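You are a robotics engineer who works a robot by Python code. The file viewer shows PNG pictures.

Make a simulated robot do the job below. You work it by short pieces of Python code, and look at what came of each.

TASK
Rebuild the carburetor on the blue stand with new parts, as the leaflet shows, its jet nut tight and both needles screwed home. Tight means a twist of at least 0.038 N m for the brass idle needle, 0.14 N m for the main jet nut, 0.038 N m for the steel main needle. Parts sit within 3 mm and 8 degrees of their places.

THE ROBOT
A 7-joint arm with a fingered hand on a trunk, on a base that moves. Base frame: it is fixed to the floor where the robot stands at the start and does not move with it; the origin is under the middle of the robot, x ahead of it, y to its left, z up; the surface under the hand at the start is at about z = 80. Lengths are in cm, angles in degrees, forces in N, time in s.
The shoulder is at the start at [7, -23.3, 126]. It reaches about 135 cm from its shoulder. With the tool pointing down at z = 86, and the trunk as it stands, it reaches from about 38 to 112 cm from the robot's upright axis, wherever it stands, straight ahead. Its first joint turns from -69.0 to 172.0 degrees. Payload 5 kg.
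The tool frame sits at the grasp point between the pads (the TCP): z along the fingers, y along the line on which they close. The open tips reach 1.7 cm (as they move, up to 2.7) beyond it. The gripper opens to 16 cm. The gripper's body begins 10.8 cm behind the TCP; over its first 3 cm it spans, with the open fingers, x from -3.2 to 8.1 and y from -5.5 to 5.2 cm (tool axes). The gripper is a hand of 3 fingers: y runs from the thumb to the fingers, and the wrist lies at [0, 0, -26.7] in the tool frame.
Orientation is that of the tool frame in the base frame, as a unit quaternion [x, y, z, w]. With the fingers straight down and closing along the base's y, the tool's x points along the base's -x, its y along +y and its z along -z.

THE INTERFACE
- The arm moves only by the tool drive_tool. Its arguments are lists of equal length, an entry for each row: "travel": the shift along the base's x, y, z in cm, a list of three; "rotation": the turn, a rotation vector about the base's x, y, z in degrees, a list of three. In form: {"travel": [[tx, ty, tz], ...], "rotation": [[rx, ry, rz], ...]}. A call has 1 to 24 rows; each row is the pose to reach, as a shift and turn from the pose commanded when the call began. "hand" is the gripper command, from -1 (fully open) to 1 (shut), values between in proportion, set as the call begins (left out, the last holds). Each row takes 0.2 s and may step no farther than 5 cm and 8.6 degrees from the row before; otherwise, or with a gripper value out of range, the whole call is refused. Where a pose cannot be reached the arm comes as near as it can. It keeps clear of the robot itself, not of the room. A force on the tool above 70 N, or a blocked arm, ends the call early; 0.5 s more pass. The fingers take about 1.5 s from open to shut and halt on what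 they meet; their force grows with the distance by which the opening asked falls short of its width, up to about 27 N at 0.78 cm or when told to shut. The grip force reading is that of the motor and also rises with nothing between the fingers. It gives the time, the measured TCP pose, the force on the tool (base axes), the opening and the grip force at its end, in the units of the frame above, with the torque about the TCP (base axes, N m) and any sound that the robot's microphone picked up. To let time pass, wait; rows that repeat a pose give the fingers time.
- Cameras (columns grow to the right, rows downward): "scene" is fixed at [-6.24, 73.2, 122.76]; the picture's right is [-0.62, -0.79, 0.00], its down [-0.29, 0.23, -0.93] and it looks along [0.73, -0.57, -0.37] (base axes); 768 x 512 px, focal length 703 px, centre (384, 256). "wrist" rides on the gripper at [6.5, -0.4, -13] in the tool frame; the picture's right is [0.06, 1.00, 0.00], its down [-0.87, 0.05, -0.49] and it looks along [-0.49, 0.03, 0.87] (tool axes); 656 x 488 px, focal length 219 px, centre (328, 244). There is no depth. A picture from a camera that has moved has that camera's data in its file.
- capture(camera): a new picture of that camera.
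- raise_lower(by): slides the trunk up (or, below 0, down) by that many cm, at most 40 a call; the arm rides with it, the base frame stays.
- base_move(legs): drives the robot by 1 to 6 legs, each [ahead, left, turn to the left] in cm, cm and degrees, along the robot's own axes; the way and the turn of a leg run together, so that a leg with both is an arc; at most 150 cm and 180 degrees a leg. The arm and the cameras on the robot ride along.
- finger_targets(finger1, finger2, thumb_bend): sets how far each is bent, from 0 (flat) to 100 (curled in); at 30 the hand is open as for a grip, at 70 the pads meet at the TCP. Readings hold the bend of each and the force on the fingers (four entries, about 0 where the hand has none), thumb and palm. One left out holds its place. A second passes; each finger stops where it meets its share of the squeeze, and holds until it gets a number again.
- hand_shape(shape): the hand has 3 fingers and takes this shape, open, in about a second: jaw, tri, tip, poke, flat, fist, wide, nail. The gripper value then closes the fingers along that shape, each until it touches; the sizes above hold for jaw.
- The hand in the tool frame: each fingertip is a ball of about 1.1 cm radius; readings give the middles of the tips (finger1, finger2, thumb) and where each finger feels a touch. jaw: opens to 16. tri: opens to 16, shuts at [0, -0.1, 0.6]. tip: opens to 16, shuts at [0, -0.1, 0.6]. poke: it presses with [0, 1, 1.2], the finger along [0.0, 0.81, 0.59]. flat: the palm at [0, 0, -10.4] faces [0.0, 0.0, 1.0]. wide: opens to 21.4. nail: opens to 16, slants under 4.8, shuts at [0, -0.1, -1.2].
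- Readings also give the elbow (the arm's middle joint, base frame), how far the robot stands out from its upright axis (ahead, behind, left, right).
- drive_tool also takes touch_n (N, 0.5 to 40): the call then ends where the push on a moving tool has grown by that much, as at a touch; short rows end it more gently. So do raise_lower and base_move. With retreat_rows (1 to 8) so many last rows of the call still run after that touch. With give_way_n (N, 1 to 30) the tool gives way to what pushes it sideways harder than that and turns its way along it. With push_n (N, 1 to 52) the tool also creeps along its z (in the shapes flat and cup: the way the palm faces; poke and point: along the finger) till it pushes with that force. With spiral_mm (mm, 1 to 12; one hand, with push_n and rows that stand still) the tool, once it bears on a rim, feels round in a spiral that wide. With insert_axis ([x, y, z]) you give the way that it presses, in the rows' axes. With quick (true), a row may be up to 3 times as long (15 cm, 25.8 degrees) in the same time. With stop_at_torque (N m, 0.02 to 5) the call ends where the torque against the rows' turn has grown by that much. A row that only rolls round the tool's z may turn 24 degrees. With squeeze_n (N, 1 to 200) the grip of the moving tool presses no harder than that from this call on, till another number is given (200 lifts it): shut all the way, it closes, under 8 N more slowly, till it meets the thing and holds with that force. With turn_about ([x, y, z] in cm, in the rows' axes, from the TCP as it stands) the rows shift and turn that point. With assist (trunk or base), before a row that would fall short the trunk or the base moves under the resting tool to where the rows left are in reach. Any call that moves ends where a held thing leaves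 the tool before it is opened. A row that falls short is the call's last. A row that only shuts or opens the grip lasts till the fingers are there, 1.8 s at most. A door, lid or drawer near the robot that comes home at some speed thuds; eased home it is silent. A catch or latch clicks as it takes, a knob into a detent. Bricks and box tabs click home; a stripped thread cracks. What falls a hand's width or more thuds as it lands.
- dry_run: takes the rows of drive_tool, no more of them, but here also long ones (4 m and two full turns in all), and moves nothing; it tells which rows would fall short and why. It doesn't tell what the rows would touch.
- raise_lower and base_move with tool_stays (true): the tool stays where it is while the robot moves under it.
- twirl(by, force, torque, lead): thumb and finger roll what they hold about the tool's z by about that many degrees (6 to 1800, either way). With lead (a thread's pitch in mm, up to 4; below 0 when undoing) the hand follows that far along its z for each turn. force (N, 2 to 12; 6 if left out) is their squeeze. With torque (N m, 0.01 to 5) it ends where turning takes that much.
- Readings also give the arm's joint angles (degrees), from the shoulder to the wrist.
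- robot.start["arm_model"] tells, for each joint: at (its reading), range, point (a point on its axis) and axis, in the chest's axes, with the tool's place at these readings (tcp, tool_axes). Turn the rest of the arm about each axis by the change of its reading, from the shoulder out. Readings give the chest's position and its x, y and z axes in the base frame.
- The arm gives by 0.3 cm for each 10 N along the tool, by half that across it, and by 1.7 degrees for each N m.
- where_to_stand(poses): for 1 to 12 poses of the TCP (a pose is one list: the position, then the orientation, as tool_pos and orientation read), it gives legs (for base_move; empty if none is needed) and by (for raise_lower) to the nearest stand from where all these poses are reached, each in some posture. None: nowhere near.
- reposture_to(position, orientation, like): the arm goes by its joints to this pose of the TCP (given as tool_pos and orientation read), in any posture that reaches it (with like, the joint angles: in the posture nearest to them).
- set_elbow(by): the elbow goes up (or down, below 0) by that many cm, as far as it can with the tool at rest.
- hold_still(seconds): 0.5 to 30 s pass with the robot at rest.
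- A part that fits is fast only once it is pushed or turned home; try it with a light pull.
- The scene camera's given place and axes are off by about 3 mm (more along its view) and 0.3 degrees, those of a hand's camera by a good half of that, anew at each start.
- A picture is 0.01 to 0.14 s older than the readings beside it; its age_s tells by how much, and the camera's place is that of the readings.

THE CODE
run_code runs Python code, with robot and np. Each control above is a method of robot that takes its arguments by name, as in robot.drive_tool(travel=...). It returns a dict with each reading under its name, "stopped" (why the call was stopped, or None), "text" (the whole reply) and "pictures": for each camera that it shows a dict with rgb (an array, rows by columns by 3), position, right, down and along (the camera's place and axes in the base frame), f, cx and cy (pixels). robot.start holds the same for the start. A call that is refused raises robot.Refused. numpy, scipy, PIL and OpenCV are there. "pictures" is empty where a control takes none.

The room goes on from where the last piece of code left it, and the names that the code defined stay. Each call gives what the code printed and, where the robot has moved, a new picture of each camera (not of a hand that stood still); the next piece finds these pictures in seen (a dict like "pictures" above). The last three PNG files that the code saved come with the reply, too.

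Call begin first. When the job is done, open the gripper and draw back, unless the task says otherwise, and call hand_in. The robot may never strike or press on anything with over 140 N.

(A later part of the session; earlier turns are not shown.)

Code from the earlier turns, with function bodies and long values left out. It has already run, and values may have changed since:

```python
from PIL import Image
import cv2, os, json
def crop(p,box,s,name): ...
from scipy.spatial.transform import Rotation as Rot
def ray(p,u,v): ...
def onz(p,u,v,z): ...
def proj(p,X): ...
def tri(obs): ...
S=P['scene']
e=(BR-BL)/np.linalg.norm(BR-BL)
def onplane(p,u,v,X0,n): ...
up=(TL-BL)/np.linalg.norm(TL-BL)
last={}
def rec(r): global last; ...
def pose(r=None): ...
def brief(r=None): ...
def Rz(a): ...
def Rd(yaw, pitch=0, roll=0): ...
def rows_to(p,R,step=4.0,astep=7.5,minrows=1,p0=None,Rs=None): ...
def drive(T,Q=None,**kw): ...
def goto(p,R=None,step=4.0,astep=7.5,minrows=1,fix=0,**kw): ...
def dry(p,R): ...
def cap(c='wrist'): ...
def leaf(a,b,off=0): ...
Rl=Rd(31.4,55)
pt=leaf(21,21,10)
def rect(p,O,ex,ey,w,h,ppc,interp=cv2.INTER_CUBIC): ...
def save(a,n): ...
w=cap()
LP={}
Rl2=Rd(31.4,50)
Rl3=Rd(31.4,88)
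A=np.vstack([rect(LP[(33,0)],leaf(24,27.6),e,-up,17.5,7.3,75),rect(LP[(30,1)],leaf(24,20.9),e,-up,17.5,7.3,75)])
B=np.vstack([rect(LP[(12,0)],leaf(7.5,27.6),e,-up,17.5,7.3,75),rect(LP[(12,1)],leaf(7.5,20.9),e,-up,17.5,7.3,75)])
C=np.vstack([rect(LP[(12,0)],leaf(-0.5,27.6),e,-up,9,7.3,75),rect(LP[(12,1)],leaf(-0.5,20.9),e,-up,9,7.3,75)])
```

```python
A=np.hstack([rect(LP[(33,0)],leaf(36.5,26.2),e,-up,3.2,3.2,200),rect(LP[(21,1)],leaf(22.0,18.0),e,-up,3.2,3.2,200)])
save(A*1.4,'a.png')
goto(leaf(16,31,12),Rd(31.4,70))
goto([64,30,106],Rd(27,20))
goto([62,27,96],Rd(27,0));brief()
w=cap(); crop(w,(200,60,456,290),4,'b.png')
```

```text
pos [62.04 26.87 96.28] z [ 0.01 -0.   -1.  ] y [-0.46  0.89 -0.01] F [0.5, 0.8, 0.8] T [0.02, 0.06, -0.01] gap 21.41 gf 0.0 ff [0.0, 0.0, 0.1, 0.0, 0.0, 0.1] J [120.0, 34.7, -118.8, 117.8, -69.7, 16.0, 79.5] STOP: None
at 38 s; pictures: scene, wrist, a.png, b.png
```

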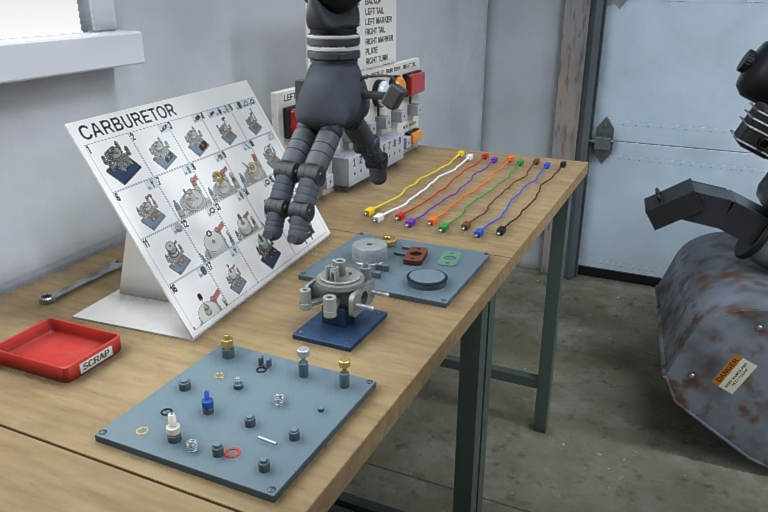

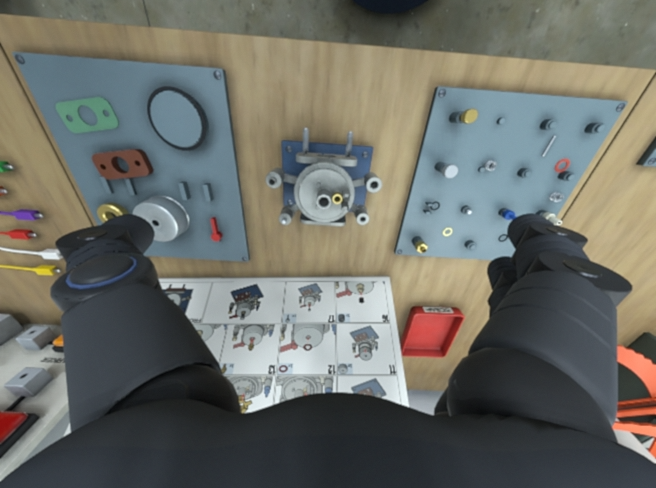

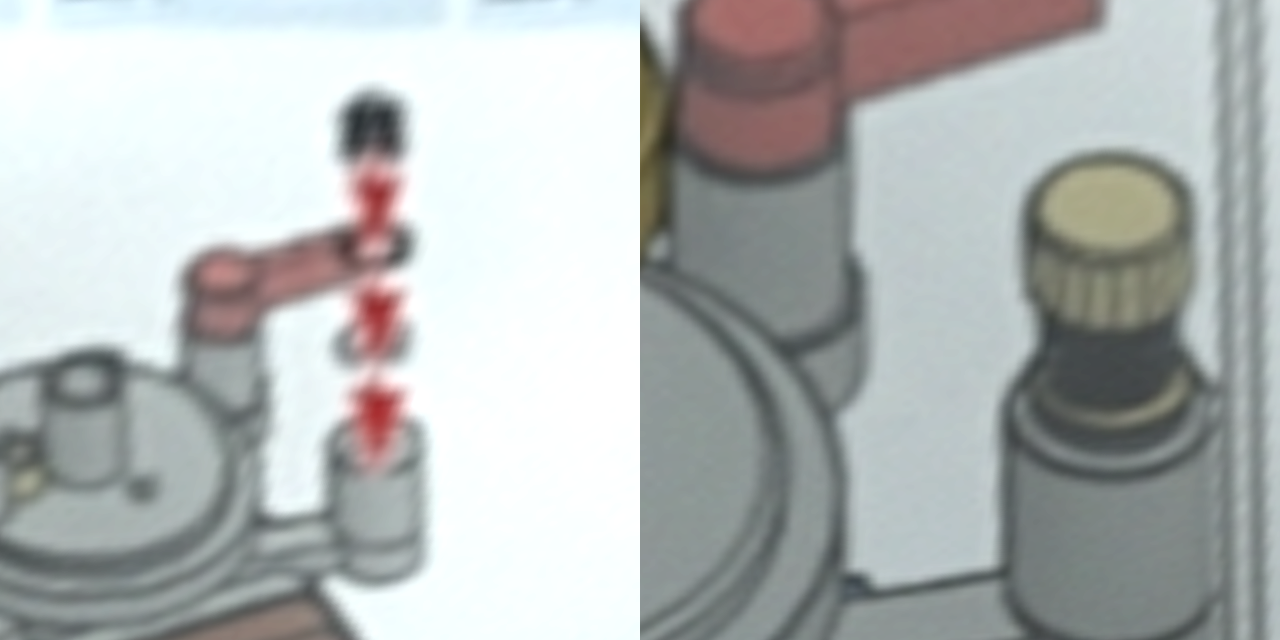

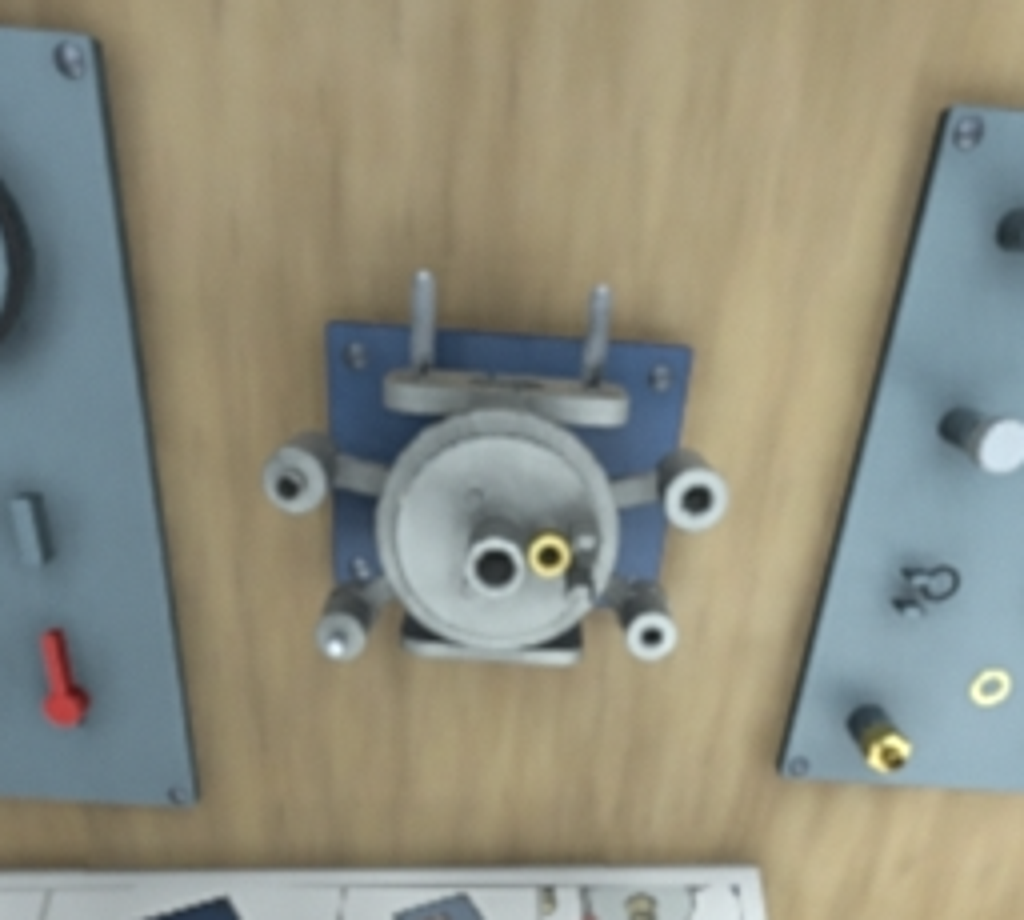

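```python
YAW=27.0
U=Rz(YAW).apply([1,0,0]);V=Rz(YAW).apply([0,1,0]);Z=np.array([0,0,1.])
def T(u,v,z): return U*u+V*v+Z*z
def iT(p): return Rz(-YAW).apply(np.array(p,float))
def RT(yaw=0,pitch=0,roll=0): return Rd(YAW+yaw,pitch,roll)
def hold(s=0.5): return rec(robot.hold_still(seconds=s))
def shot(c='wrist'):
    hold(0.5); p=dict(cap(c)); p['tool']=pose(); p['tips']=np.array(last['fingertips']); return p
for i in range(3):
    hold(0.5); w=cap(); print(last['tool_pos'],last['orientation'],w['position'],w['along'].round(4).tolist())
SV=[]
def svy(u,v,z,yaw,pitch=0):
    goto(T(u,v,z),RT(yaw,pitch)); p=shot(); SV.append(p); print(len(SV)-1,iT(pose()[0]),last['joint angles'])
svy(70,17,95,0)
svy(69,17,88,0)
svy(74,17,88,0)
svy(72,17,92,0)
svy(68,20,92,45)
svy(68,21,92,90)
svy(68,19,94,20)
svy(70,14,92,-45)
svy(68,13,92,-90)
svy(64,17,92,-140)
ZT=80.6
def top(p,u0,v0,du,dv,z,ppc):
    # picture as seen from the robot: +u up, +v left
    return rect(p,T(u0+du/2,v0+dv/2,z),-V,-U,dv,du,ppc)
save(top(SV[1],67.5,17,23,23,ZT,50),'a.png')
```

```text
[62.05, 26.87, 96.26] [-0.235, 0.972, -0.002, 0.003] [ 56.43  23.56 109.25] [0.4278, 0.2501, -0.8686]
[62.04, 26.87, 96.26] [-0.235, 0.972, -0.002, 0.003] [ 56.43  23.56 109.26] [0.4278, 0.2502, -0.8686]
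[62.04, 26.87, 96.26] [-0.235, 0.972, -0.002, 0.003] [ 56.43  23.56 109.26] [0.4278, 0.2502, -0.8686]
0 [70.33 17.01 95.  ] [114.3, 14.5, -112.9, 105.5, -67.7, 18.2, 89.9]
1 [68.86 17.   88.  ] [109.8, 13.7, -115.1, 106.8, -65.5, 12.4, 91.6]
2 [73.78 17.07 88.06] [109.7, 12.5, -116.6, 99.7, -65.2, 14.9, 86.1]
3 [72.22 16.84 92.06] [112.1, 13.5, -114.4, 102.3, -67.3, 17.2, 87.1]
4 [67.88 20.06 91.78] [115.5, 10.1, -117.0, 107.0, -61.8, 17.4, 50.3]
5 [68.16 20.97 92.2 ] [119.1, 7.3, -121.7, 106.6, -56.0, 19.9, 7.1]
6 [67.9  18.98 93.88] [115.3, 12.1, -114.1, 107.4, -65.4, 18.0, 73.6]
7 [69.81 14.03 92.17] [110.1, 18.1, -110.6, 107.3, -71.0, 13.8, 133.0]
OFF [ 0.29  0.24 -0.07] 3.6844232496075153
8 [68.37 13.06 91.92] [100.4, 21.3, -97.6, 108.3, -83.6, 8.2, 173.0]
OFF [ 5.69 -1.59 -0.21] 53.66770198414891
9 [68.35 13.   91.79] [100.4, 21.3, -97.6, 108.2, -83.5, 8.2, 172.9]
at 61 s; pictures: scene, wrist, a.png
```

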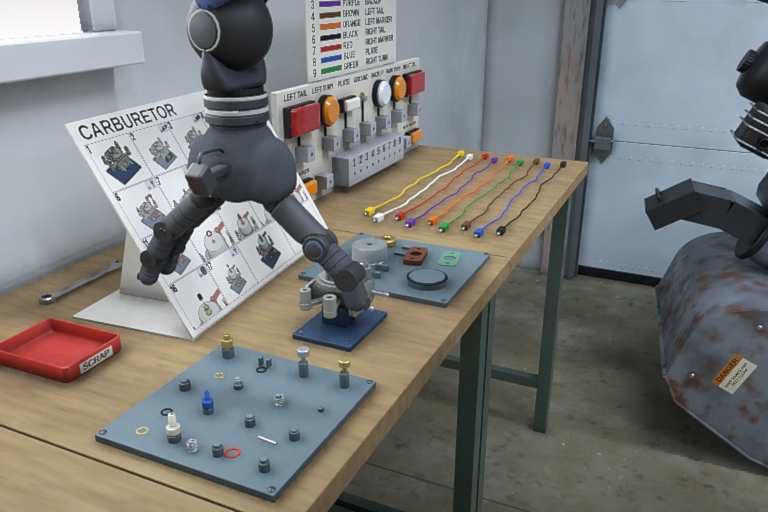

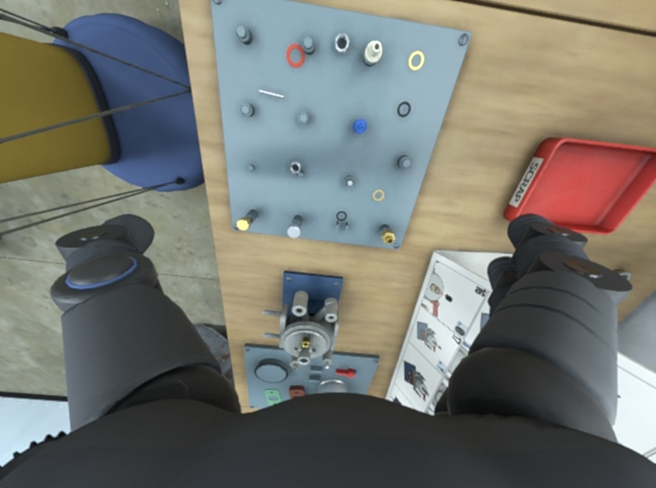

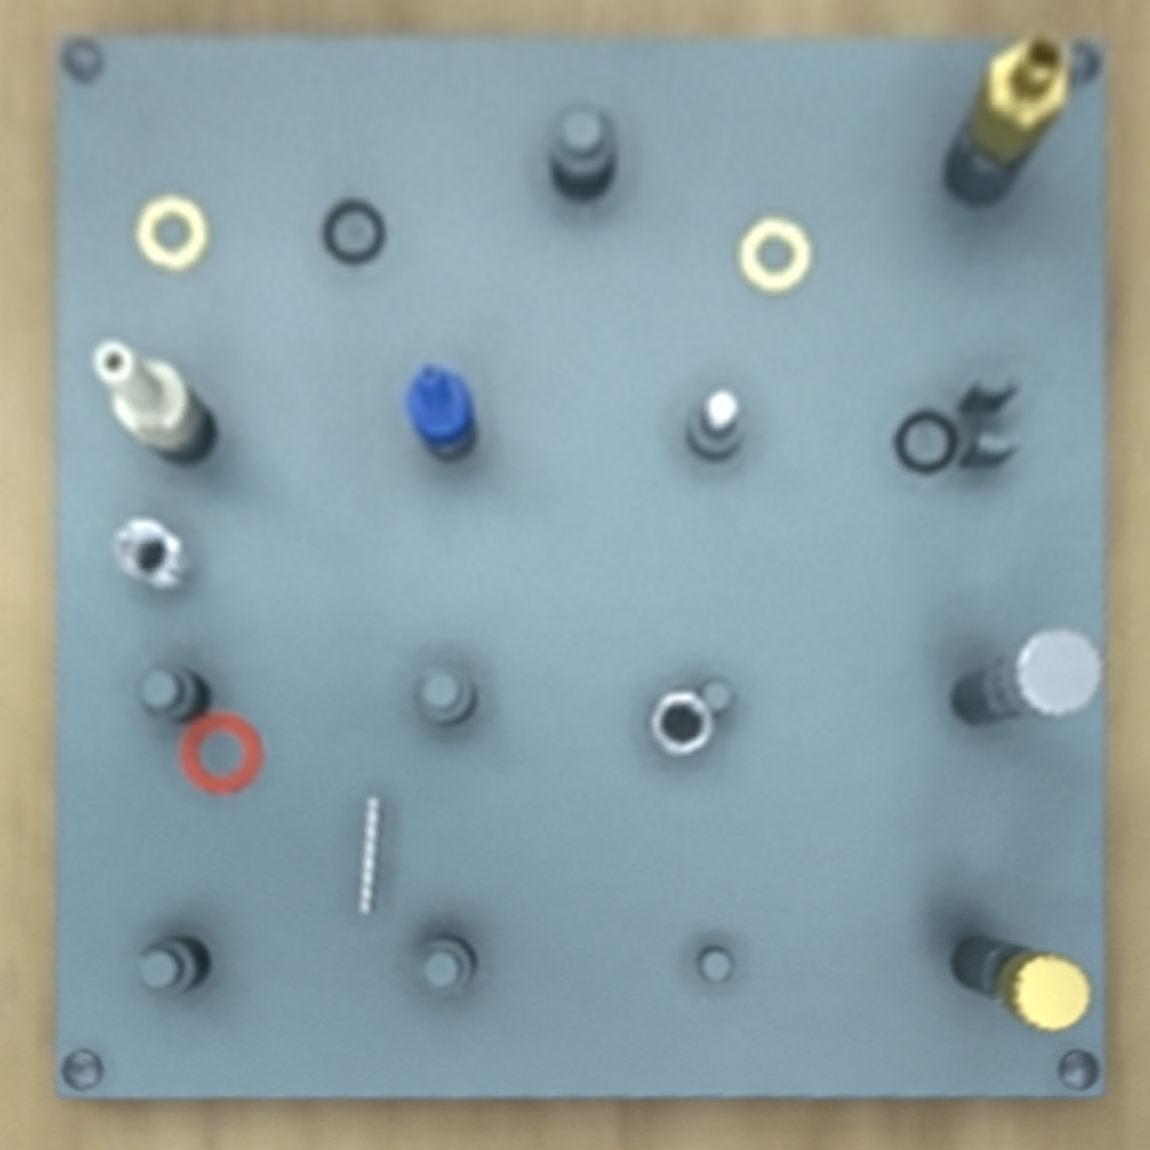

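```python
goto(T(67,13,96),RT(-60))
svy(67,-4,96,-60)
svy(67,-4,94,0)
svy(73,-4,92,0)
svy(67,-4,87.5,0)
svy(72.5,-4,87.5,0)
svy(68,-4,92,0,30)
svy(67,-4,94,30)
svy(66,0,94,90)
svy(64,-4,94,150)
svy(62,-4,92,180)
svy(66,-10,96,100)
svy(68,-26,94,60)
svy(69,-26,94,0)
svy(70,-26,88,0)
svy(75,-26,88,0)
svy(69,-26,94,-45)
save(top(SV[14],67,-4,14,14,87.5,70),'a.png')
save(top(SV[23],68.5,-26,26,23,ZT,45),'b.png')
crop(SV[15],(218,100,438,290),5,'c.png')
```

```text
10 [67.02 -3.93 95.91] [117.6, 35.5, -116.0, 117.9, -71.7, 15.3, 139.8]
11 [67.08 -4.04 93.92] [119.0, 34.6, -120.2, 118.5, -67.8, 14.3, 80.2]
12 [73.01 -4.   92.1 ] [116.6, 31.7, -122.1, 110.1, -66.5, 14.7, 75.2]
13 [66.83 -4.01 87.47] [113.9, 33.7, -122.5, 117.6, -64.8, 9.2, 80.4]
14 [72.57 -4.05 87.49] [113.1, 31.6, -122.9, 110.1, -64.7, 11.1, 75.0]
15 [68.03 -3.96 91.94] [118.4, 34.9, -124.4, 134.1, -63.9, -24.7, 93.6]
16 [66.96 -3.97 94.03] [120.3, 33.8, -122.4, 118.6, -65.6, 14.9, 50.7]
17 [66.01 -0.06 94.06] [122.5, 28.9, -124.8, 119.4, -61.0, 15.8, -3.7]
18 [64.03 -4.01 94.05] [123.6, 33.6, -126.0, 123.0, -61.7, 14.5, -66.1]
19 [62.03 -3.95 92.01] [121.3, 34.1, -124.6, 125.4, -62.9, 11.6, -93.7]
20 [ 65.9  -10.03  95.92] [121.9, 40.5, -121.8, 120.4, -69.8, 15.4, -24.1]
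21 [ 68.04 -26.21  93.91] [122.1, 53.8, -125.6, 114.6, -74.7, 12.7, -3.5]
22 [ 68.91 -25.8   94.26] [119.9, 53.6, -122.4, 113.3, -76.6, 12.4, 56.3]
23 [ 70.08 -25.91  87.87] [114.6, 53.2, -123.5, 111.4, -72.4, 8.4, 54.9]
24 [ 75.16 -26.07  87.91] [113.2, 49.6, -123.4, 103.9, -71.7, 10.4, 51.4]
25 [ 68.96 -25.87  94.21] [120.3, 53.7, -123.0, 113.3, -76.3, 12.5, 101.2]
at 96 s; pictures: scene, wrist, a.png, b.png, c.png
```

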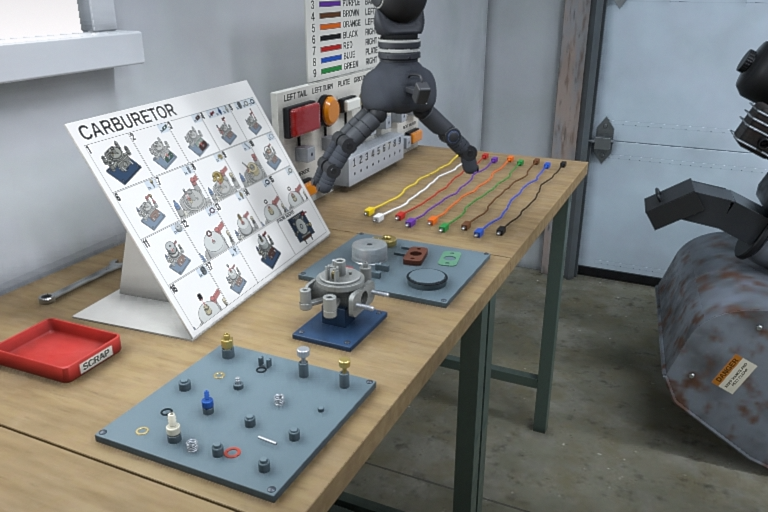

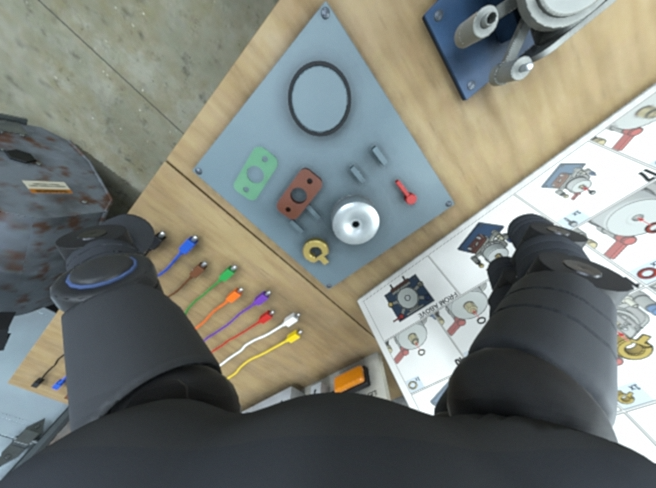

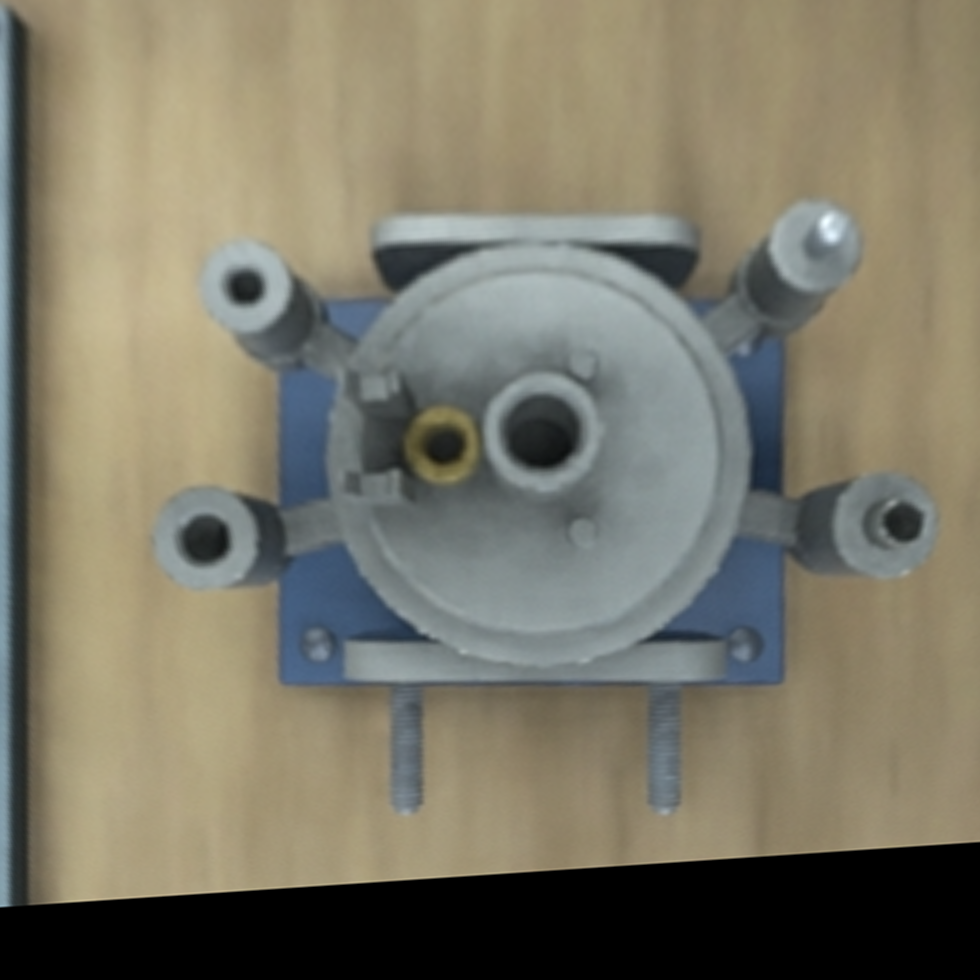

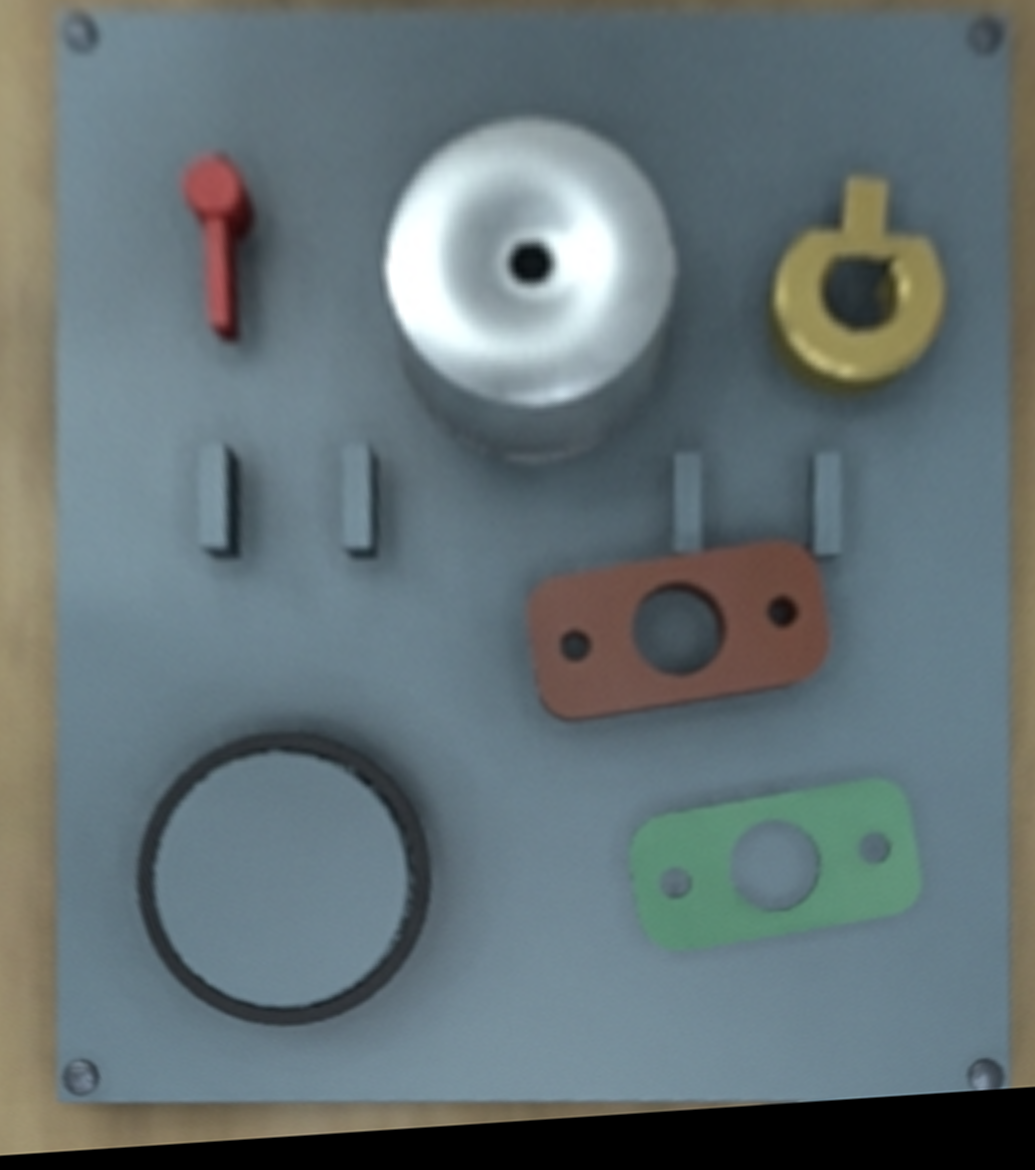

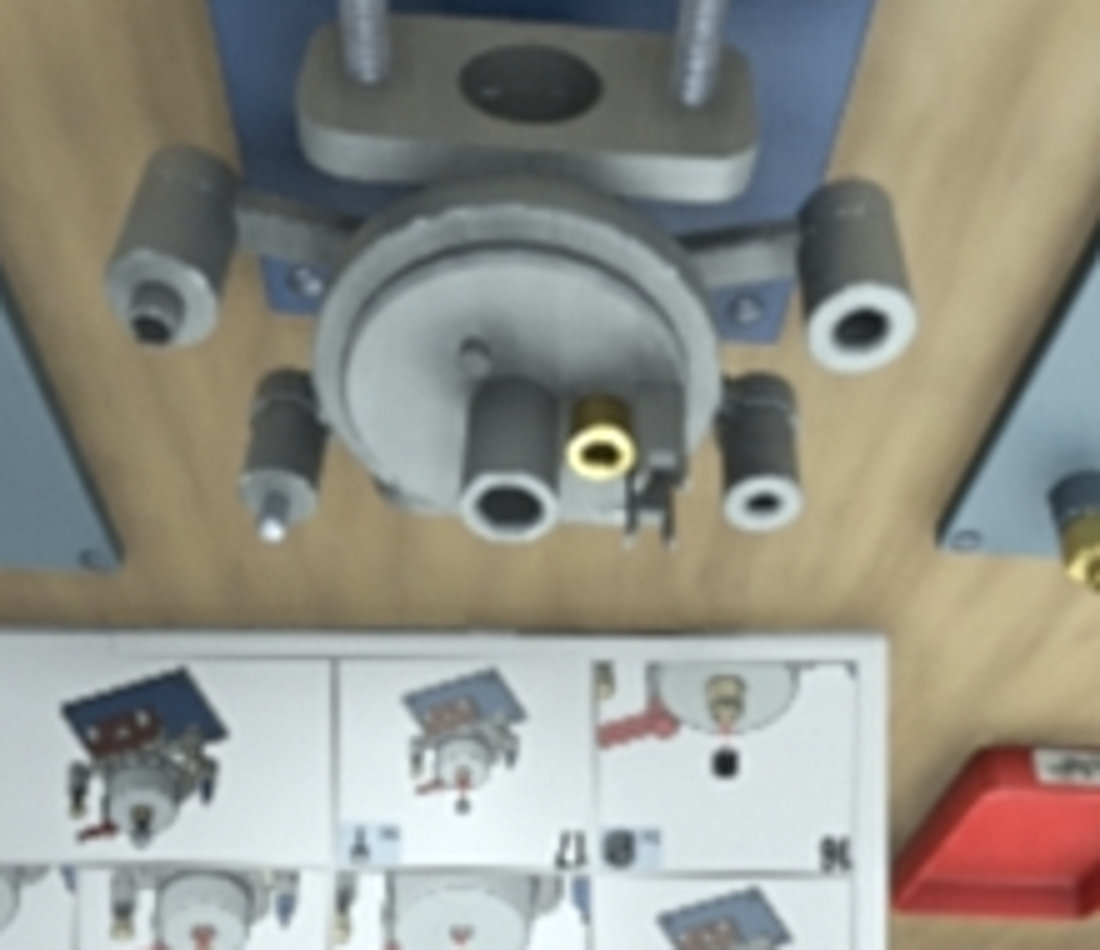

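```python
from scipy.optimize import least_squares, minimize
from scipy import ndimage as ndi
CAL=np.zeros(7)
def fixcam(p,c=None):
    if 'raw' in p: p=p['raw']
    if p['f']>400:
        c=SCAL if c is None else c
    c=CAL if c is None else c
    Rc=np.stack([p['right'],p['down'],p['along']],1)
    u_,_,vt=np.linalg.svd(Rc);Rc=u_@vt
    q=dict(p);q['raw']=p
    q['position']=np.array(p['position'])+Rc@c[:3]
    R2=Rc@Rot.from_rotvec(np.radians(c[3:6])).as_matrix()
    q['right'],q['down'],q['along']=R2.T
    q['f']=p['f']*(1+c[6]/100)
    return q
SCAL=np.zeros(7)
def samp(p,X,img=None):
    uv=proj(p,X)-0.5
    img=p['rgb'].astype(np.float32) if img is None else img
    if img.ndim==2: return ndi.map_coordinates(img,[uv[...,1],uv[...,0]],order=1,mode='nearest')
    return np.stack([ndi.map_coordinates(img[...,k],[uv[...,1],uv[...,0]],order=1,mode='nearest') for k in range(3)],-1)
def symfit(p,X,r0,r1,search=0.3,ax=(U,V)):
    img=p['rgb'].astype(np.float32)
    th=np.linspace(0,2*np.pi,48,endpoint=False);rs=np.linspace(r0,r1,14)
    off=rs[:,None,None]*(np.cos(th)[None,:,None]*ax[0]+np.sin(th)[None,:,None]*ax[1])
    def cost(d):
        I=samp(p,X+d[0]*ax[0]+d[1]*ax[1]+off,img)
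        return I.var(1).sum(-1).mean()/(I.reshape(-1,3).var(0).sum()+1)
    g=np.linspace(-search,search,9)
    best=min(((cost((a,b)),a,b) for a in g for b in g))
    res=minimize(cost,best[1:],method='Nelder-Mead',options=dict(xatol=1e-3,fatol=1e-5,initial_simplex=np.array(best[1:])+np.array([[0,0],[.04,0],[0,.04]])))
    return X+res.x[0]*ax[0]+res.x[1]*ax[1],res.fun
# mask of the hand in the wide shape
stack=np.stack([p['rgb'].astype(np.float32).mean(2) for p in SV])
hand_wide=ndi.binary_dilation(ndi.binary_opening(np.percentile(stack,85,axis=0)<85,iterations=2),iterations=8)
FE={'w1':(T(74.36,25.06,80.7),.2,.95),'o1':(T(74.36,21.42,80.7),.2,.85),'w2':(T(73.9,13,80.7),.2,.95),'o2':(T(70.18,10,80.7),.1,.6),'wr':(T(63.94,24.06,80.7),.2,.8),
 'gk':(T(62.28,-31.72,80.7),.6,1.35),'big':(T(62,-20.8,81.2),2.5,3.5)}
def inview(p,X,r,mask=hand_wide):
    th=np.linspace(0,6.28,12);uv=proj(p,X+r*(np.cos(th)[:,None]*U+np.sin(th)[:,None]*V))
    if ((X-p['position'])@p['along'])<3: return False
    if uv.min()<3 or uv[:,0].max()>652 or uv[:,1].max()>484: return False
    return not mask[uv[:,1].astype(int),uv[:,0].astype(int)].any()
OBS=[]
for k,(X,r0,r1) in FE.items():
    for i,p in enumerate(SV):
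        if not inview(p,X,r1) or np.linalg.norm(X-p['position'])>36: continue
        Xf,c=symfit(p,X,r0,r1,0.5)
        print(k,i,iT(Xf)[:2],round(c,2),end=' | ')
        if c<0.3: OBS.append((k,i,proj(p,Xf)))
    print()
```

```text
w1 0 [74.23 24.94] 0.02 | w1 1 [74.29 25.01] 0.02 | w1 2 [74.33 25.16] 0.03 | w1 3 [74.37 24.98] 0.02 | w1 4 [74.12 24.98] 0.03 | w1 5 [73.95 24.9 ] 0.03 | w1 6 [74.21 25.04] 0.03 | w1 7 [74.5  24.95] 0.03 | w1 8 [74.29 24.89] 0.02 | w1 9 [74.29 24.85] 0.02 | 
o1 0 [74.22 21.35] 0.03 | o1 1 [74.28 21.39] 0.03 | o1 2 [74.33 21.54] 0.02 | o1 3 [74.37 21.37] 0.02 | o1 4 [74.12 21.37] 0.03 | o1 5 [73.95 21.31] 0.02 | o1 6 [74.21 21.44] 0.04 | o1 7 [74.5  21.33] 0.02 | o1 8 [74.29 21.28] 0.02 | o1 9 [74.29 21.23] 0.02 | 
w2 0 [73.8  13.02] 0.02 | w2 1 [73.85 13.01] 0.01 | w2 2 [73.94 13.19] 0.02 | w2 3 [73.96 13.02] 0.01 | w2 4 [73.71 13.01] 0.02 | w2 5 [73.56 13.01] 0.03 | w2 6 [73.78 13.08] 0.02 | w2 7 [74.1  12.94] 0.02 | w2 8 [73.89 12.92] 0.03 | w2 9 [73.89 12.85] 0.04 | w2 10 [74.03 13.18] 0.03 | w2 11 [74.02 13.58] 0.03 | w2 12 [73.77 13.49] 0.03 | w2 15 [73.54 13.56] 0.8 | w2 16 [73.79 13.38] 0.03 | w2 17 [73.59 13.25] 0.07 | w2 18 [73.7  12.96] 0.1 | w2 19 [73.83 12.94] 0.08 | 
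o2 0 [70.09 10.03] 0.06 | o2 1 [70.1 10. ] 0.03 | o2 2 [70.22 10.18] 0.02 | o2 3 [70.23 10.02] 0.05 | o2 4 [69.98 10.01] 0.05 | o2 5 [69.86 10.01] 0.03 | o2 6 [70.05 10.1 ] 0.05 | o2 7 [70.35  9.93] 0.04 | o2 8 [70.15  9.92] 0.04 | o2 9 [70.15  9.85] 0.05 | o2 10 [70.29 10.17] 0.14 | o2 11 [70.28 10.56] 0.18 | o2 12 [70.03 10.45] 0.24 | o2 13 [69.84  9.51] 0.33 | o2 14 [70.04 10.48] 0.33 | o2 15 [70.13  9.75] 0.47 | o2 16 [70.05 10.39] 0.19 | o2 17 [70.16  9.78] 0.38 | o2 18 [70.02 10.01] 0.21 | o2 19 [70.1   9.94] 0.16 | 
wr 0 [63.93 23.96] 0.16 | wr 1 [63.92 24.03] 0.09 | wr 2 [64.   24.14] 0.14 | wr 3 [64.04 23.98] 0.15 | wr 4 [63.78 23.99] 0.21 | wr 5 [63.68 23.9 ] 0.3 | wr 6 [63.88 24.06] 0.18 | wr 7 [64.12 23.94] 0.14 | wr 8 [63.96 23.9 ] 0.15 | wr 9 [63.95 23.86] 0.16 | wr 13 [63.89 24.68] 0.32 | 
gk 21 [ 62.07 -31.65] 0.07 | gk 22 [ 62.29 -31.6 ] 0.06 | gk 23 [ 62.26 -31.69] 0.17 | gk 25 [ 62.5  -31.78] 0.15 | 
big 10 [ 62.76 -20.66] 0.96 | big 11 [ 62.28 -21.55] 0.23 | big 13 [ 62.06 -21.7 ] 0.3 | big 18 [ 62.9  -21.15] 0.95 | big 19 [ 62.81 -21.25] 0.96 | big 20 [ 61.76 -21.48] 0.17 | big 21 [ 61.78 -20.86] 0.23 | big 22 [ 62.04 -20.98] 0.04 | big 23 [ 62.01 -20.95] 0.13 | big 25 [ 62.23 -21.19] 0.06 |
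at 96 s; pictures: none, as the robot has not moved
```

```python
def a14(x,y): return proj(SV[14],T(74-y/70,3-x/70,87.5))
def c15(x,y): return (218+x/5,100+y/5)
init={'tube':((542,432),(510,505),.3,.68),'seat':((443,445),(600,453),.1,.45),'bblue':((243,287),(765,503),.1,.55),'bwhite':((204,540),(862,325),.15,.65),'idle':((903,522),(150,325),.05,.33),'lpin':((830,228),(272,527),0.05,0.2)}
for k,(a,b,r0,r1) in init.items():
    X,res=tri([(SV[14],*a14(*a)),(SV[15],*c15(*b))]);print(k,iT(X),res)
    if k in('tube','seat','bblue','bwhite'): FE[k]=(X,r0,r1)
def observe(keys,views,cal=True,search=0.25,thr=0.3,maxd=27):
    O=[]
    for k in keys:
        X,r0,r1=FE[k]
        for i in views:
            p=fixcam(SV[i])
            if not inview(p,X,r1) or np.linalg.norm(X-p['position'])>maxd: continue
            d=X-p['position']
            if -d[2]/np.linalg.norm(d)<0.6: continue
            Xf,c=symfit(p,X,r0,r1,search)
            if c<thr: O.append((k,i,proj(p,Xf),c))
    return O
def BA(O,usef=False,sp=0.03,sr=0.08):
    global CAL
    keys=sorted(set(o[0] for o in O));views=sorted(set(o[1] for o in O))
    def unpack(x):
        c=x[:7].copy()
        if not usef:c[6]=0
        return c,x[7:7+3*len(keys)].reshape(-1,3),x[7+3*len(keys):].reshape(-1,6)
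    def f(x):
        c,Xs,D=unpack(x)
        cams={i:fixcam(SV[i],c+np.r_[D[j],0]) for j,i in enumerate(views)}
        r=[(proj(cams[o[1]],Xs[keys.index(o[0])])-o[2])/0.2 for o in O]
        return np.r_[np.ravel(r),(D/np.array([sp]*3+[sr]*3)).ravel(),x[6]*(0.5 if usef else 10)]
    x0=np.r_[CAL,np.ravel([FE[k][0] for k in keys]),np.zeros(6*len(views))]
    s=least_squares(f,x0,loss='soft_l1')
    c,Xs,D=unpack(s.x);CAL=c
    cov=np.linalg.inv(s.jac.T@s.jac);sd=np.sqrt(np.diag(cov))
    print('CAL',c.round(3).tolist(),'sd',sd[:7].round(3).tolist(),'rms px',np.sqrt(np.mean((s.fun[:2*len(O)]*.2)**2)),'D rms',np.sqrt((D**2).mean(0)).round(3).tolist())
    for j,(k,X) in enumerate(zip(keys,Xs)):
        FE[k]=(X,)+FE[k][1:];print(k,iT(X).round(3).tolist(),sd[7+3*j:10+3*j].round(3).tolist(),sum(o[0]==k for o in O))
    return s
O=observe(FE.keys(),range(len(SV)),search=0.5);s=BA(O)
O=observe(FE.keys(),range(len(SV)));s=BA(O)
```

```text
tube [67.51 -4.6  89.64] [[2.0, 0.1], [-1.3, -0.1]]
seat [67.5  -3.33 88.53] [[1.7, 0.1], [-1.2, -0.2]]
bblue [70.09 -0.19 86.91] [[1.5, 0.2], [-1.1, -0.3]]
bwhite [66.31  0.4  86.84] [[1.4, 0.1], [-1.0, -0.3]]
idle [66.54 -9.78 87.6 ] [[1.6, 0.1], [-1.1, 0.2]]
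lpin [70.67 -8.72 87.66] [[1.3, -0.1], [-0.9, 0.1]]
CAL [-0.097, 0.144, -0.1, 0.202, -0.216, -0.037, 0.0] sd [0.031, 0.062, 0.088, 0.093, 0.084, 0.071, 0.1] rms px 0.06580664142247526 D rms [0.04, 0.035, 0.027, 0.069, 0.066, 0.028]
bblue [70.21, -0.44, 86.936] [0.019, 0.018, 0.098] 15
big [62.093, -21.316, 82.071] [0.056, 0.048, 0.297] 3
bwhite [66.406, 0.166, 86.93] [0.018, 0.016, 0.097] 17
gk [62.301, -31.742, 81.317] [0.033, 0.058, 0.267] 2
o1 [74.151, 21.202, 81.057] [0.045, 0.05, 0.173] 7
o2 [70.044, 9.955, 81.074] [0.04, 0.03, 0.152] 8
seat [67.609, -3.541, 88.56] [0.019, 0.017, 0.097] 10
tube [67.605, -4.83, 89.712] [0.02, 0.017, 0.097] 11
w1 [74.171, 24.797, 81.015] [0.044, 0.074, 0.187] 4
w2 [73.736, 12.929, 81.083] [0.052, 0.022, 0.158] 8
wr [63.913, 23.82, 81.042] [0.043, 0.041, 0.178] 7
CAL [-0.098, 0.142, -0.106, 0.176, -0.218, -0.027, 0.0] sd [0.031, 0.063, 0.088, 0.091, 0.083, 0.072, 0.1] rms px 0.06499305226038407 D rms [0.039, 0.036, 0.03, 0.07, 0.065, 0.027]
bblue [70.214, -0.438, 86.938] [0.019, 0.018, 0.098] 13
big [62.102, -21.335, 82.146] [0.049, 0.045, 0.259] 3
bwhite [66.407, 0.167, 86.938] [0.018, 0.017, 0.097] 17
gk [62.312, -31.723, 81.366] [0.031, 0.053, 0.245] 3
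o1 [74.136, 21.192, 81.112] [0.044, 0.05, 0.171] 8
o2 [70.038, 9.965, 81.117] [0.041, 0.03, 0.153] 8
seat [67.61, -3.54, 88.563] [0.019, 0.017, 0.097] 10
tube [67.606, -4.83, 89.714] [0.019, 0.017, 0.097] 11
w1 [74.159, 24.777, 81.06] [0.041, 0.072, 0.182] 7
w2 [73.725, 12.934, 81.125] [0.053, 0.022, 0.16] 8
wr [63.918, 23.81, 81.073] [0.043, 0.041, 0.178] 7
at 96 s; pictures: none, as the robot has not moved
```

```python
goto(T(64,-10,104),RT(0))
r=rec(robot.hand_shape(shape='nail'));print(r['text'])
def grip(h,n=1,**kw):
    return drive([[0,0,0]]*n,hand=float(h),**kw)
for h in (0.3,0.6,0.75,0.85,0.95):
    r=grip(h);print(h,r['finger_gap'],r['fingertips'],r['bend'],r['gripper_force'])
for d in (20,25,30,40):
    pt=S['position']+S['along']*d
    print(d,pt,dry(pt,Rd(-38)))
```

```text
time: 99.0
tool_pos: [61.66, 20.16, 103.85]
orientation: [-0.234, 0.972, 0.002, -0.005]
wrist_force: [0.4, 0.6, -0.2]
torque: [-0.01, 0.0, 0.0]
finger_gap: 15.94
gripper_force: 0.0
shape: nail
bend: [30.0, 30.0, 21.0]
finger forces: [0.0, 0.0, 0.0, 0.0, 0.1, 0.1]
fingertips: [[1.52, 9.14, 0.64], [-1.51, 9.12, 0.59], [0.04, -9.31, 0.37]]
joint angles: [129.1, 41.5, -120.0, 122.1, -72.7, 22.9, 76.2]
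elbow: [58.63, -21.85, 149.66]
trunk travel left (down, up): [-62.4, 31.6]
robot x, y, heading: [-4.9, 10.77, 26.8]
stands out: [69.9, 28.0, 28.0, 68.2]
chest position: [-4.69, 10.44, 123.33]
chest axes: [[0.8918, 0.4524, -0.004], [-0.4524, 0.8918, 0.004], [0.0054, -0.0018, 1.0]]
0.3 5.61 [[1.5, 3.74, -0.68], [-1.54, 3.71, -0.6], [-0.03, -3.87, -0.61]] [59.0, 59.0, 44.0] 0.1
0.6 2.96 [[1.54, 2.54, -1.18], [-1.53, 2.59, -1.22], [0.05, -2.84, -1.29]] [67.0, 67.0, 52.0] 0.0
0.75 1.95 [[1.51, 1.92, -1.19], [-1.48, 2.03, -1.28], [0.0, -2.09, -1.31]] [71.0, 71.0, 56.0] 0.1
0.85 1.24 [[1.53, 1.69, -1.22], [-1.5, 1.69, -1.25], [0.0, -1.82, -1.23]] [72.0, 72.0, 58.0] 0.1
0.95 0.4 [[1.54, 1.11, -1.25], [-1.49, 1.13, -1.38], [-0.05, -1.13, -1.47]] [74.0, 74.0, 86.0] 0.2
20 [  8.39  61.74 115.37] would fall short: row 6, 7 (row 6: joint 5, 7 at its end (1 is at the shoulder); short by 5.5 cm and 6.0 degrees; another posture of the arm reaches the last pose; with assist the robot looks for a place from which the rows are in reach)
fingertips at the last pose, as now bent (base frame): [[7.8, 63.4, 116.7], [10.1, 61.5, 116.7], [7.5, 60.6, 116.9]]
25 [ 12.05  58.88 113.53] would fall short: row 6, 7 (row 6: joint 5, 7 at its end (1 is at the shoulder); short by 4.4 cm and 5.0 degrees; another posture of the arm reaches the last pose; with assist the robot looks for a place from which the rows are in reach)
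fingertips at the last pose, as now bent (base frame): [[11.4, 60.5, 114.9], [13.8, 58.7, 114.9], [11.2, 57.8, 115.1]]
30 [ 15.71  56.01 111.68] would fall short: row 5, 6 (row 5: joint 5, 7 at its end (1 is at the shoulder); short by 2.0 cm and 2.0 degrees; another posture of the arm reaches the last pose; with assist the robot looks for a place from which the rows are in reach)
fingertips at the last pose, as now bent (base frame): [[15.1, 57.6, 113.0], [17.4, 55.8, 113.1], [14.8, 54.9, 113.2]]
40 [ 23.02  50.28 107.98] would fall short: row 5 (row 5: joint 5, 7 at its end (1 is at the shoulder); short by 8.2 cm and 11.0 degrees; another posture of the arm reaches the last pose; with assist the robot looks for a place from which the rows are in reach)
fingertips at the last pose, as now bent (base frame): [[22.4, 51.9, 109.3], [24.7, 50.1, 109.4], [22.1, 49.2, 109.5]]
at 107 s; pictures: scene, wrist
```

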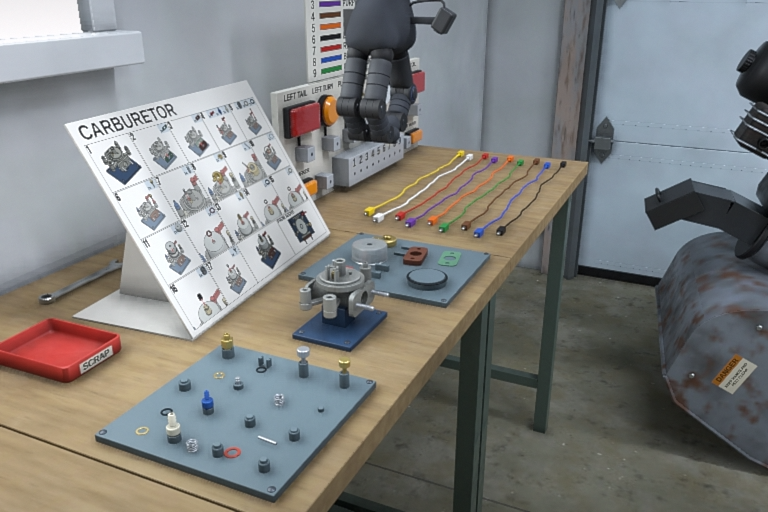

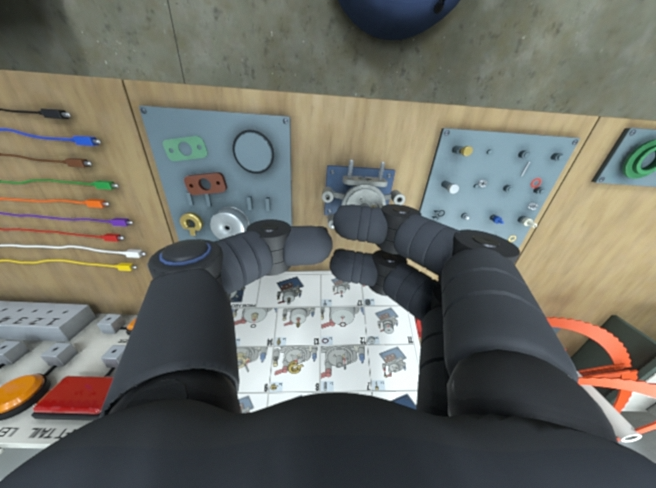

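```python
grip(0.8)
INS=S['position']+S['along']*25
print(dry(INS,Rd(52)))
goto([40,42,112],Rd(52));brief()
goto(INS,Rd(52));brief()
s1=shot('scene')
print(dry(INS,Rd(142)))
goto(INS,Rd(97));s2=shot('scene')
goto(INS,Rd(142));brief();s3=shot('scene')
save(np.hstack([cv2.resize(s['rgb'][100:320,264:504],None,fx=2.2,fy=2.2,interpolation=cv2.INTER_CUBIC) for s in (s1,s2,s3)]),'a.png')
print(last['fingertips'],last['finger_gap'])
```

```text
every row is in reach
fingertips at the last pose, as now bent (base frame): [[9.6, 58.6, 114.8], [11.4, 61.0, 114.8], [13.5, 57.5, 114.9]]
pos [ 39.85  42.19 112.09] z [ 0.01 -0.01 -1.  ] y [-0.79  0.62 -0.01] F [-0.3, 0.0, -0.5] T [-0.04, -0.02, -0.01] gap 1.45 gf 0.0 ff [0.0, 0.1, 0.0, 0.1, 0.0, 0.0] J [131.2, 15.0, -103.7, 120.5, -67.3, 32.4, 82.0] STOP: None
OFF [-0.13 -0.48 -0.16] 0.16917548169189822
pos [ 11.92  58.4  113.37] z [-0.  0. -1.] y [-0.79  0.62  0.  ] F [0.7, -0.1, -0.7] T [0.02, 0.01, 0.03] gap 1.45 gf 0.1 ff [0.1, 0.0, 0.1, 0.1, 0.0, 0.1] J [133.0, -12.8, -89.2, 108.0, -65.1, 35.8, 104.4] STOP: None
every row is in reach
fingertips at the last pose, as now bent (base frame): [[12.2, 56.4, 114.7], [9.8, 58.2, 114.7], [13.3, 60.3, 114.8]]
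pos [ 12.07  58.96 113.55] z [-0.  0. -1.] y [-0.62 -0.79  0.  ] F [-0.6, 0.3, -1.1] T [-0.01, 0.0, 0.01] gap 1.45 gf 0.0 ff [0.0, 0.0, 0.0, 0.1, 0.0, 0.1] J [142.6, -13.2, -97.2, 108.6, -49.6, 40.5, 18.7] STOP: None
[[1.51, 1.82, -1.29], [-1.5, 1.7, -1.2], [0.1, -2.03, -1.3]] 1.45
at 118 s; pictures: scene, wrist, a.png
```

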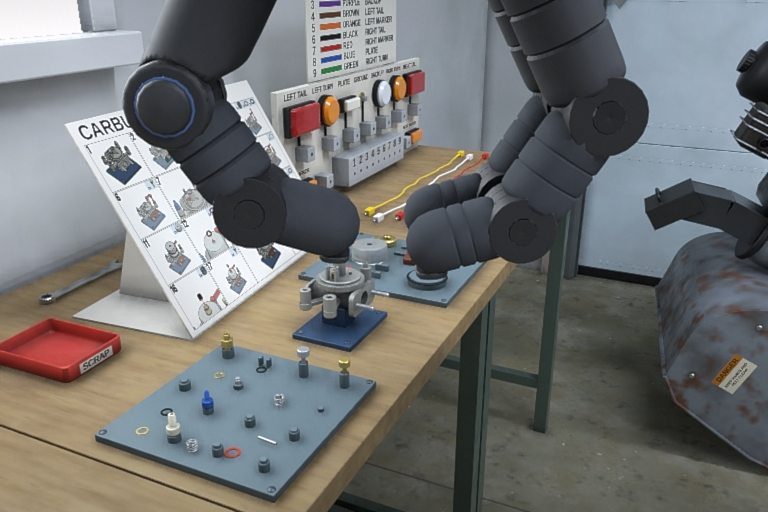

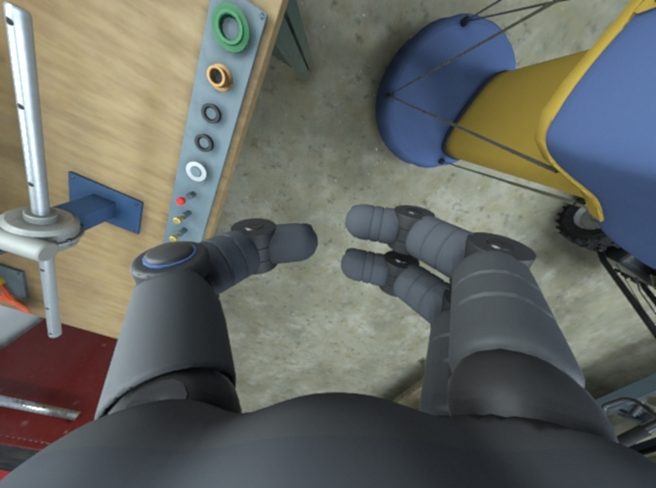

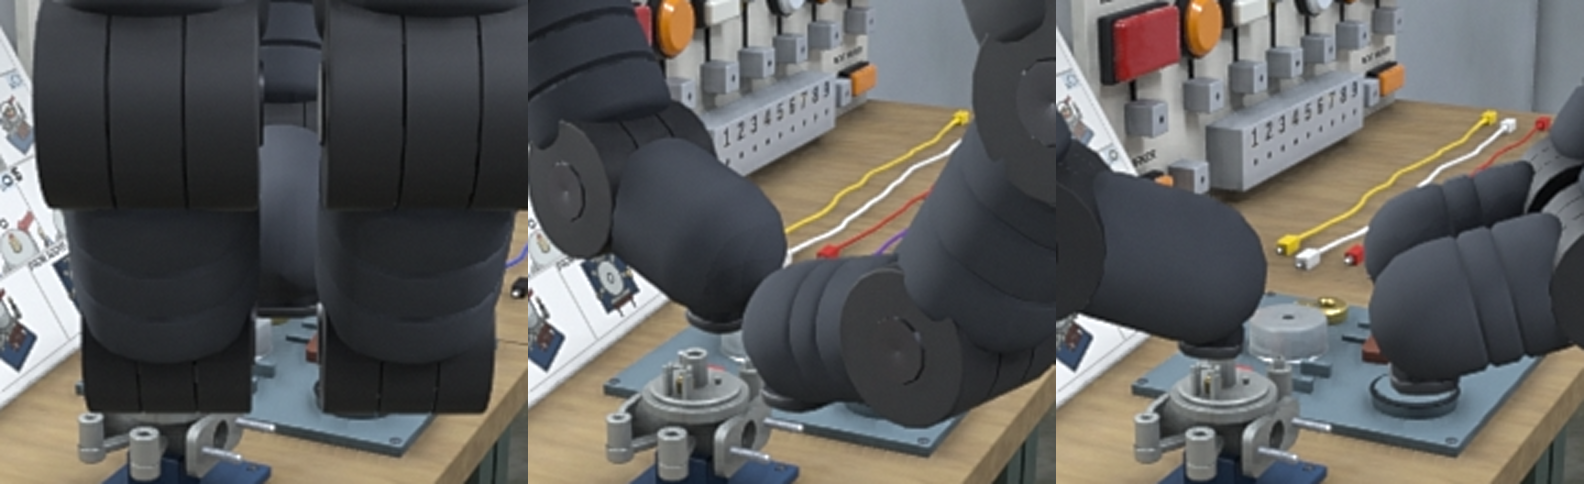

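```python
def sc(s,box=(234,130,534,330),k=2.5):
    return cv2.resize(s['rgb'][box[1]:box[3],box[0]:box[2]],None,fx=k,fy=k,interpolation=cv2.INTER_CUBIC)
def gam(a,g=0.6): return 255*(np.clip(a,0,255)/255.)**g
INS2=S['position']+S['along']*22
Rside=Rd(142,21.7);print(Rside.as_matrix().round(2));print(dry(INS2,Rside))
goto(INS2,Rside);brief();n1=shot('scene')
out=[gam(sc(n1))]
for sh in ('tip','jaw','tri'):
    rec(robot.hand_shape(shape=sh));r=grip(0.85);print(sh,r['finger_gap'],r['fingertips'],r['bend'])
    if sh!='tri': out.append(gam(sc(shot('scene'))))
rec(robot.hand_shape(shape='nail'));grip(0.6);out.append(gam(sc(shot('scene'))))
save(np.vstack([np.hstack(out[:2]),np.hstack(out[2:])]),'a.png')
print(dry(INS2,Rd(142,75)))
```

```text
[[ 0.73 -0.62 -0.29]
 [-0.57 -0.79  0.23]
 [-0.37  0.   -0.93]]
every row is in reach
fingertips at the last pose, as now bent (base frame): [[10.2, 58.0, 115.2], [8.0, 59.7, 116.3], [11.5, 61.8, 115.9]]
pos [ 10.01  60.66 114.52] z [-0.29  0.23 -0.93] y [-0.61 -0.79 -0.  ] F [0.1, -0.7, -0.2] T [0.0, 0.0, 0.02] gap 1.45 gf 0.0 ff [0.1, 0.0, 0.0, 0.0, 0.0, 0.0] J [131.8, -3.5, -94.4, 115.1, -39.3, 27.7, 22.4] STOP: None
tip 1.12 [[1.5, 1.62, 0.59], [-1.53, 1.6, 0.57], [0.01, -1.88, 0.52]] [67.0, 67.0, 67.0]
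jaw 1.03 [[1.44, 1.46, 0.59], [-1.49, 1.35, 0.6], [-0.04, -1.62, 0.43]] [68.0, 68.0, 67.0]
tri 1.03 [[1.43, 1.24, 0.5], [-1.42, 1.22, 0.5], [0.02, -1.47, 0.25]] [69.0, 69.0, 67.0]
every row is in reach
fingertips at the last pose, as now bent (base frame): [[9.4, 57.6, 113.4], [8.9, 58.1, 116.4], [12.6, 62.1, 115.0]]
at 138 s; pictures: scene, wrist, a.png
```

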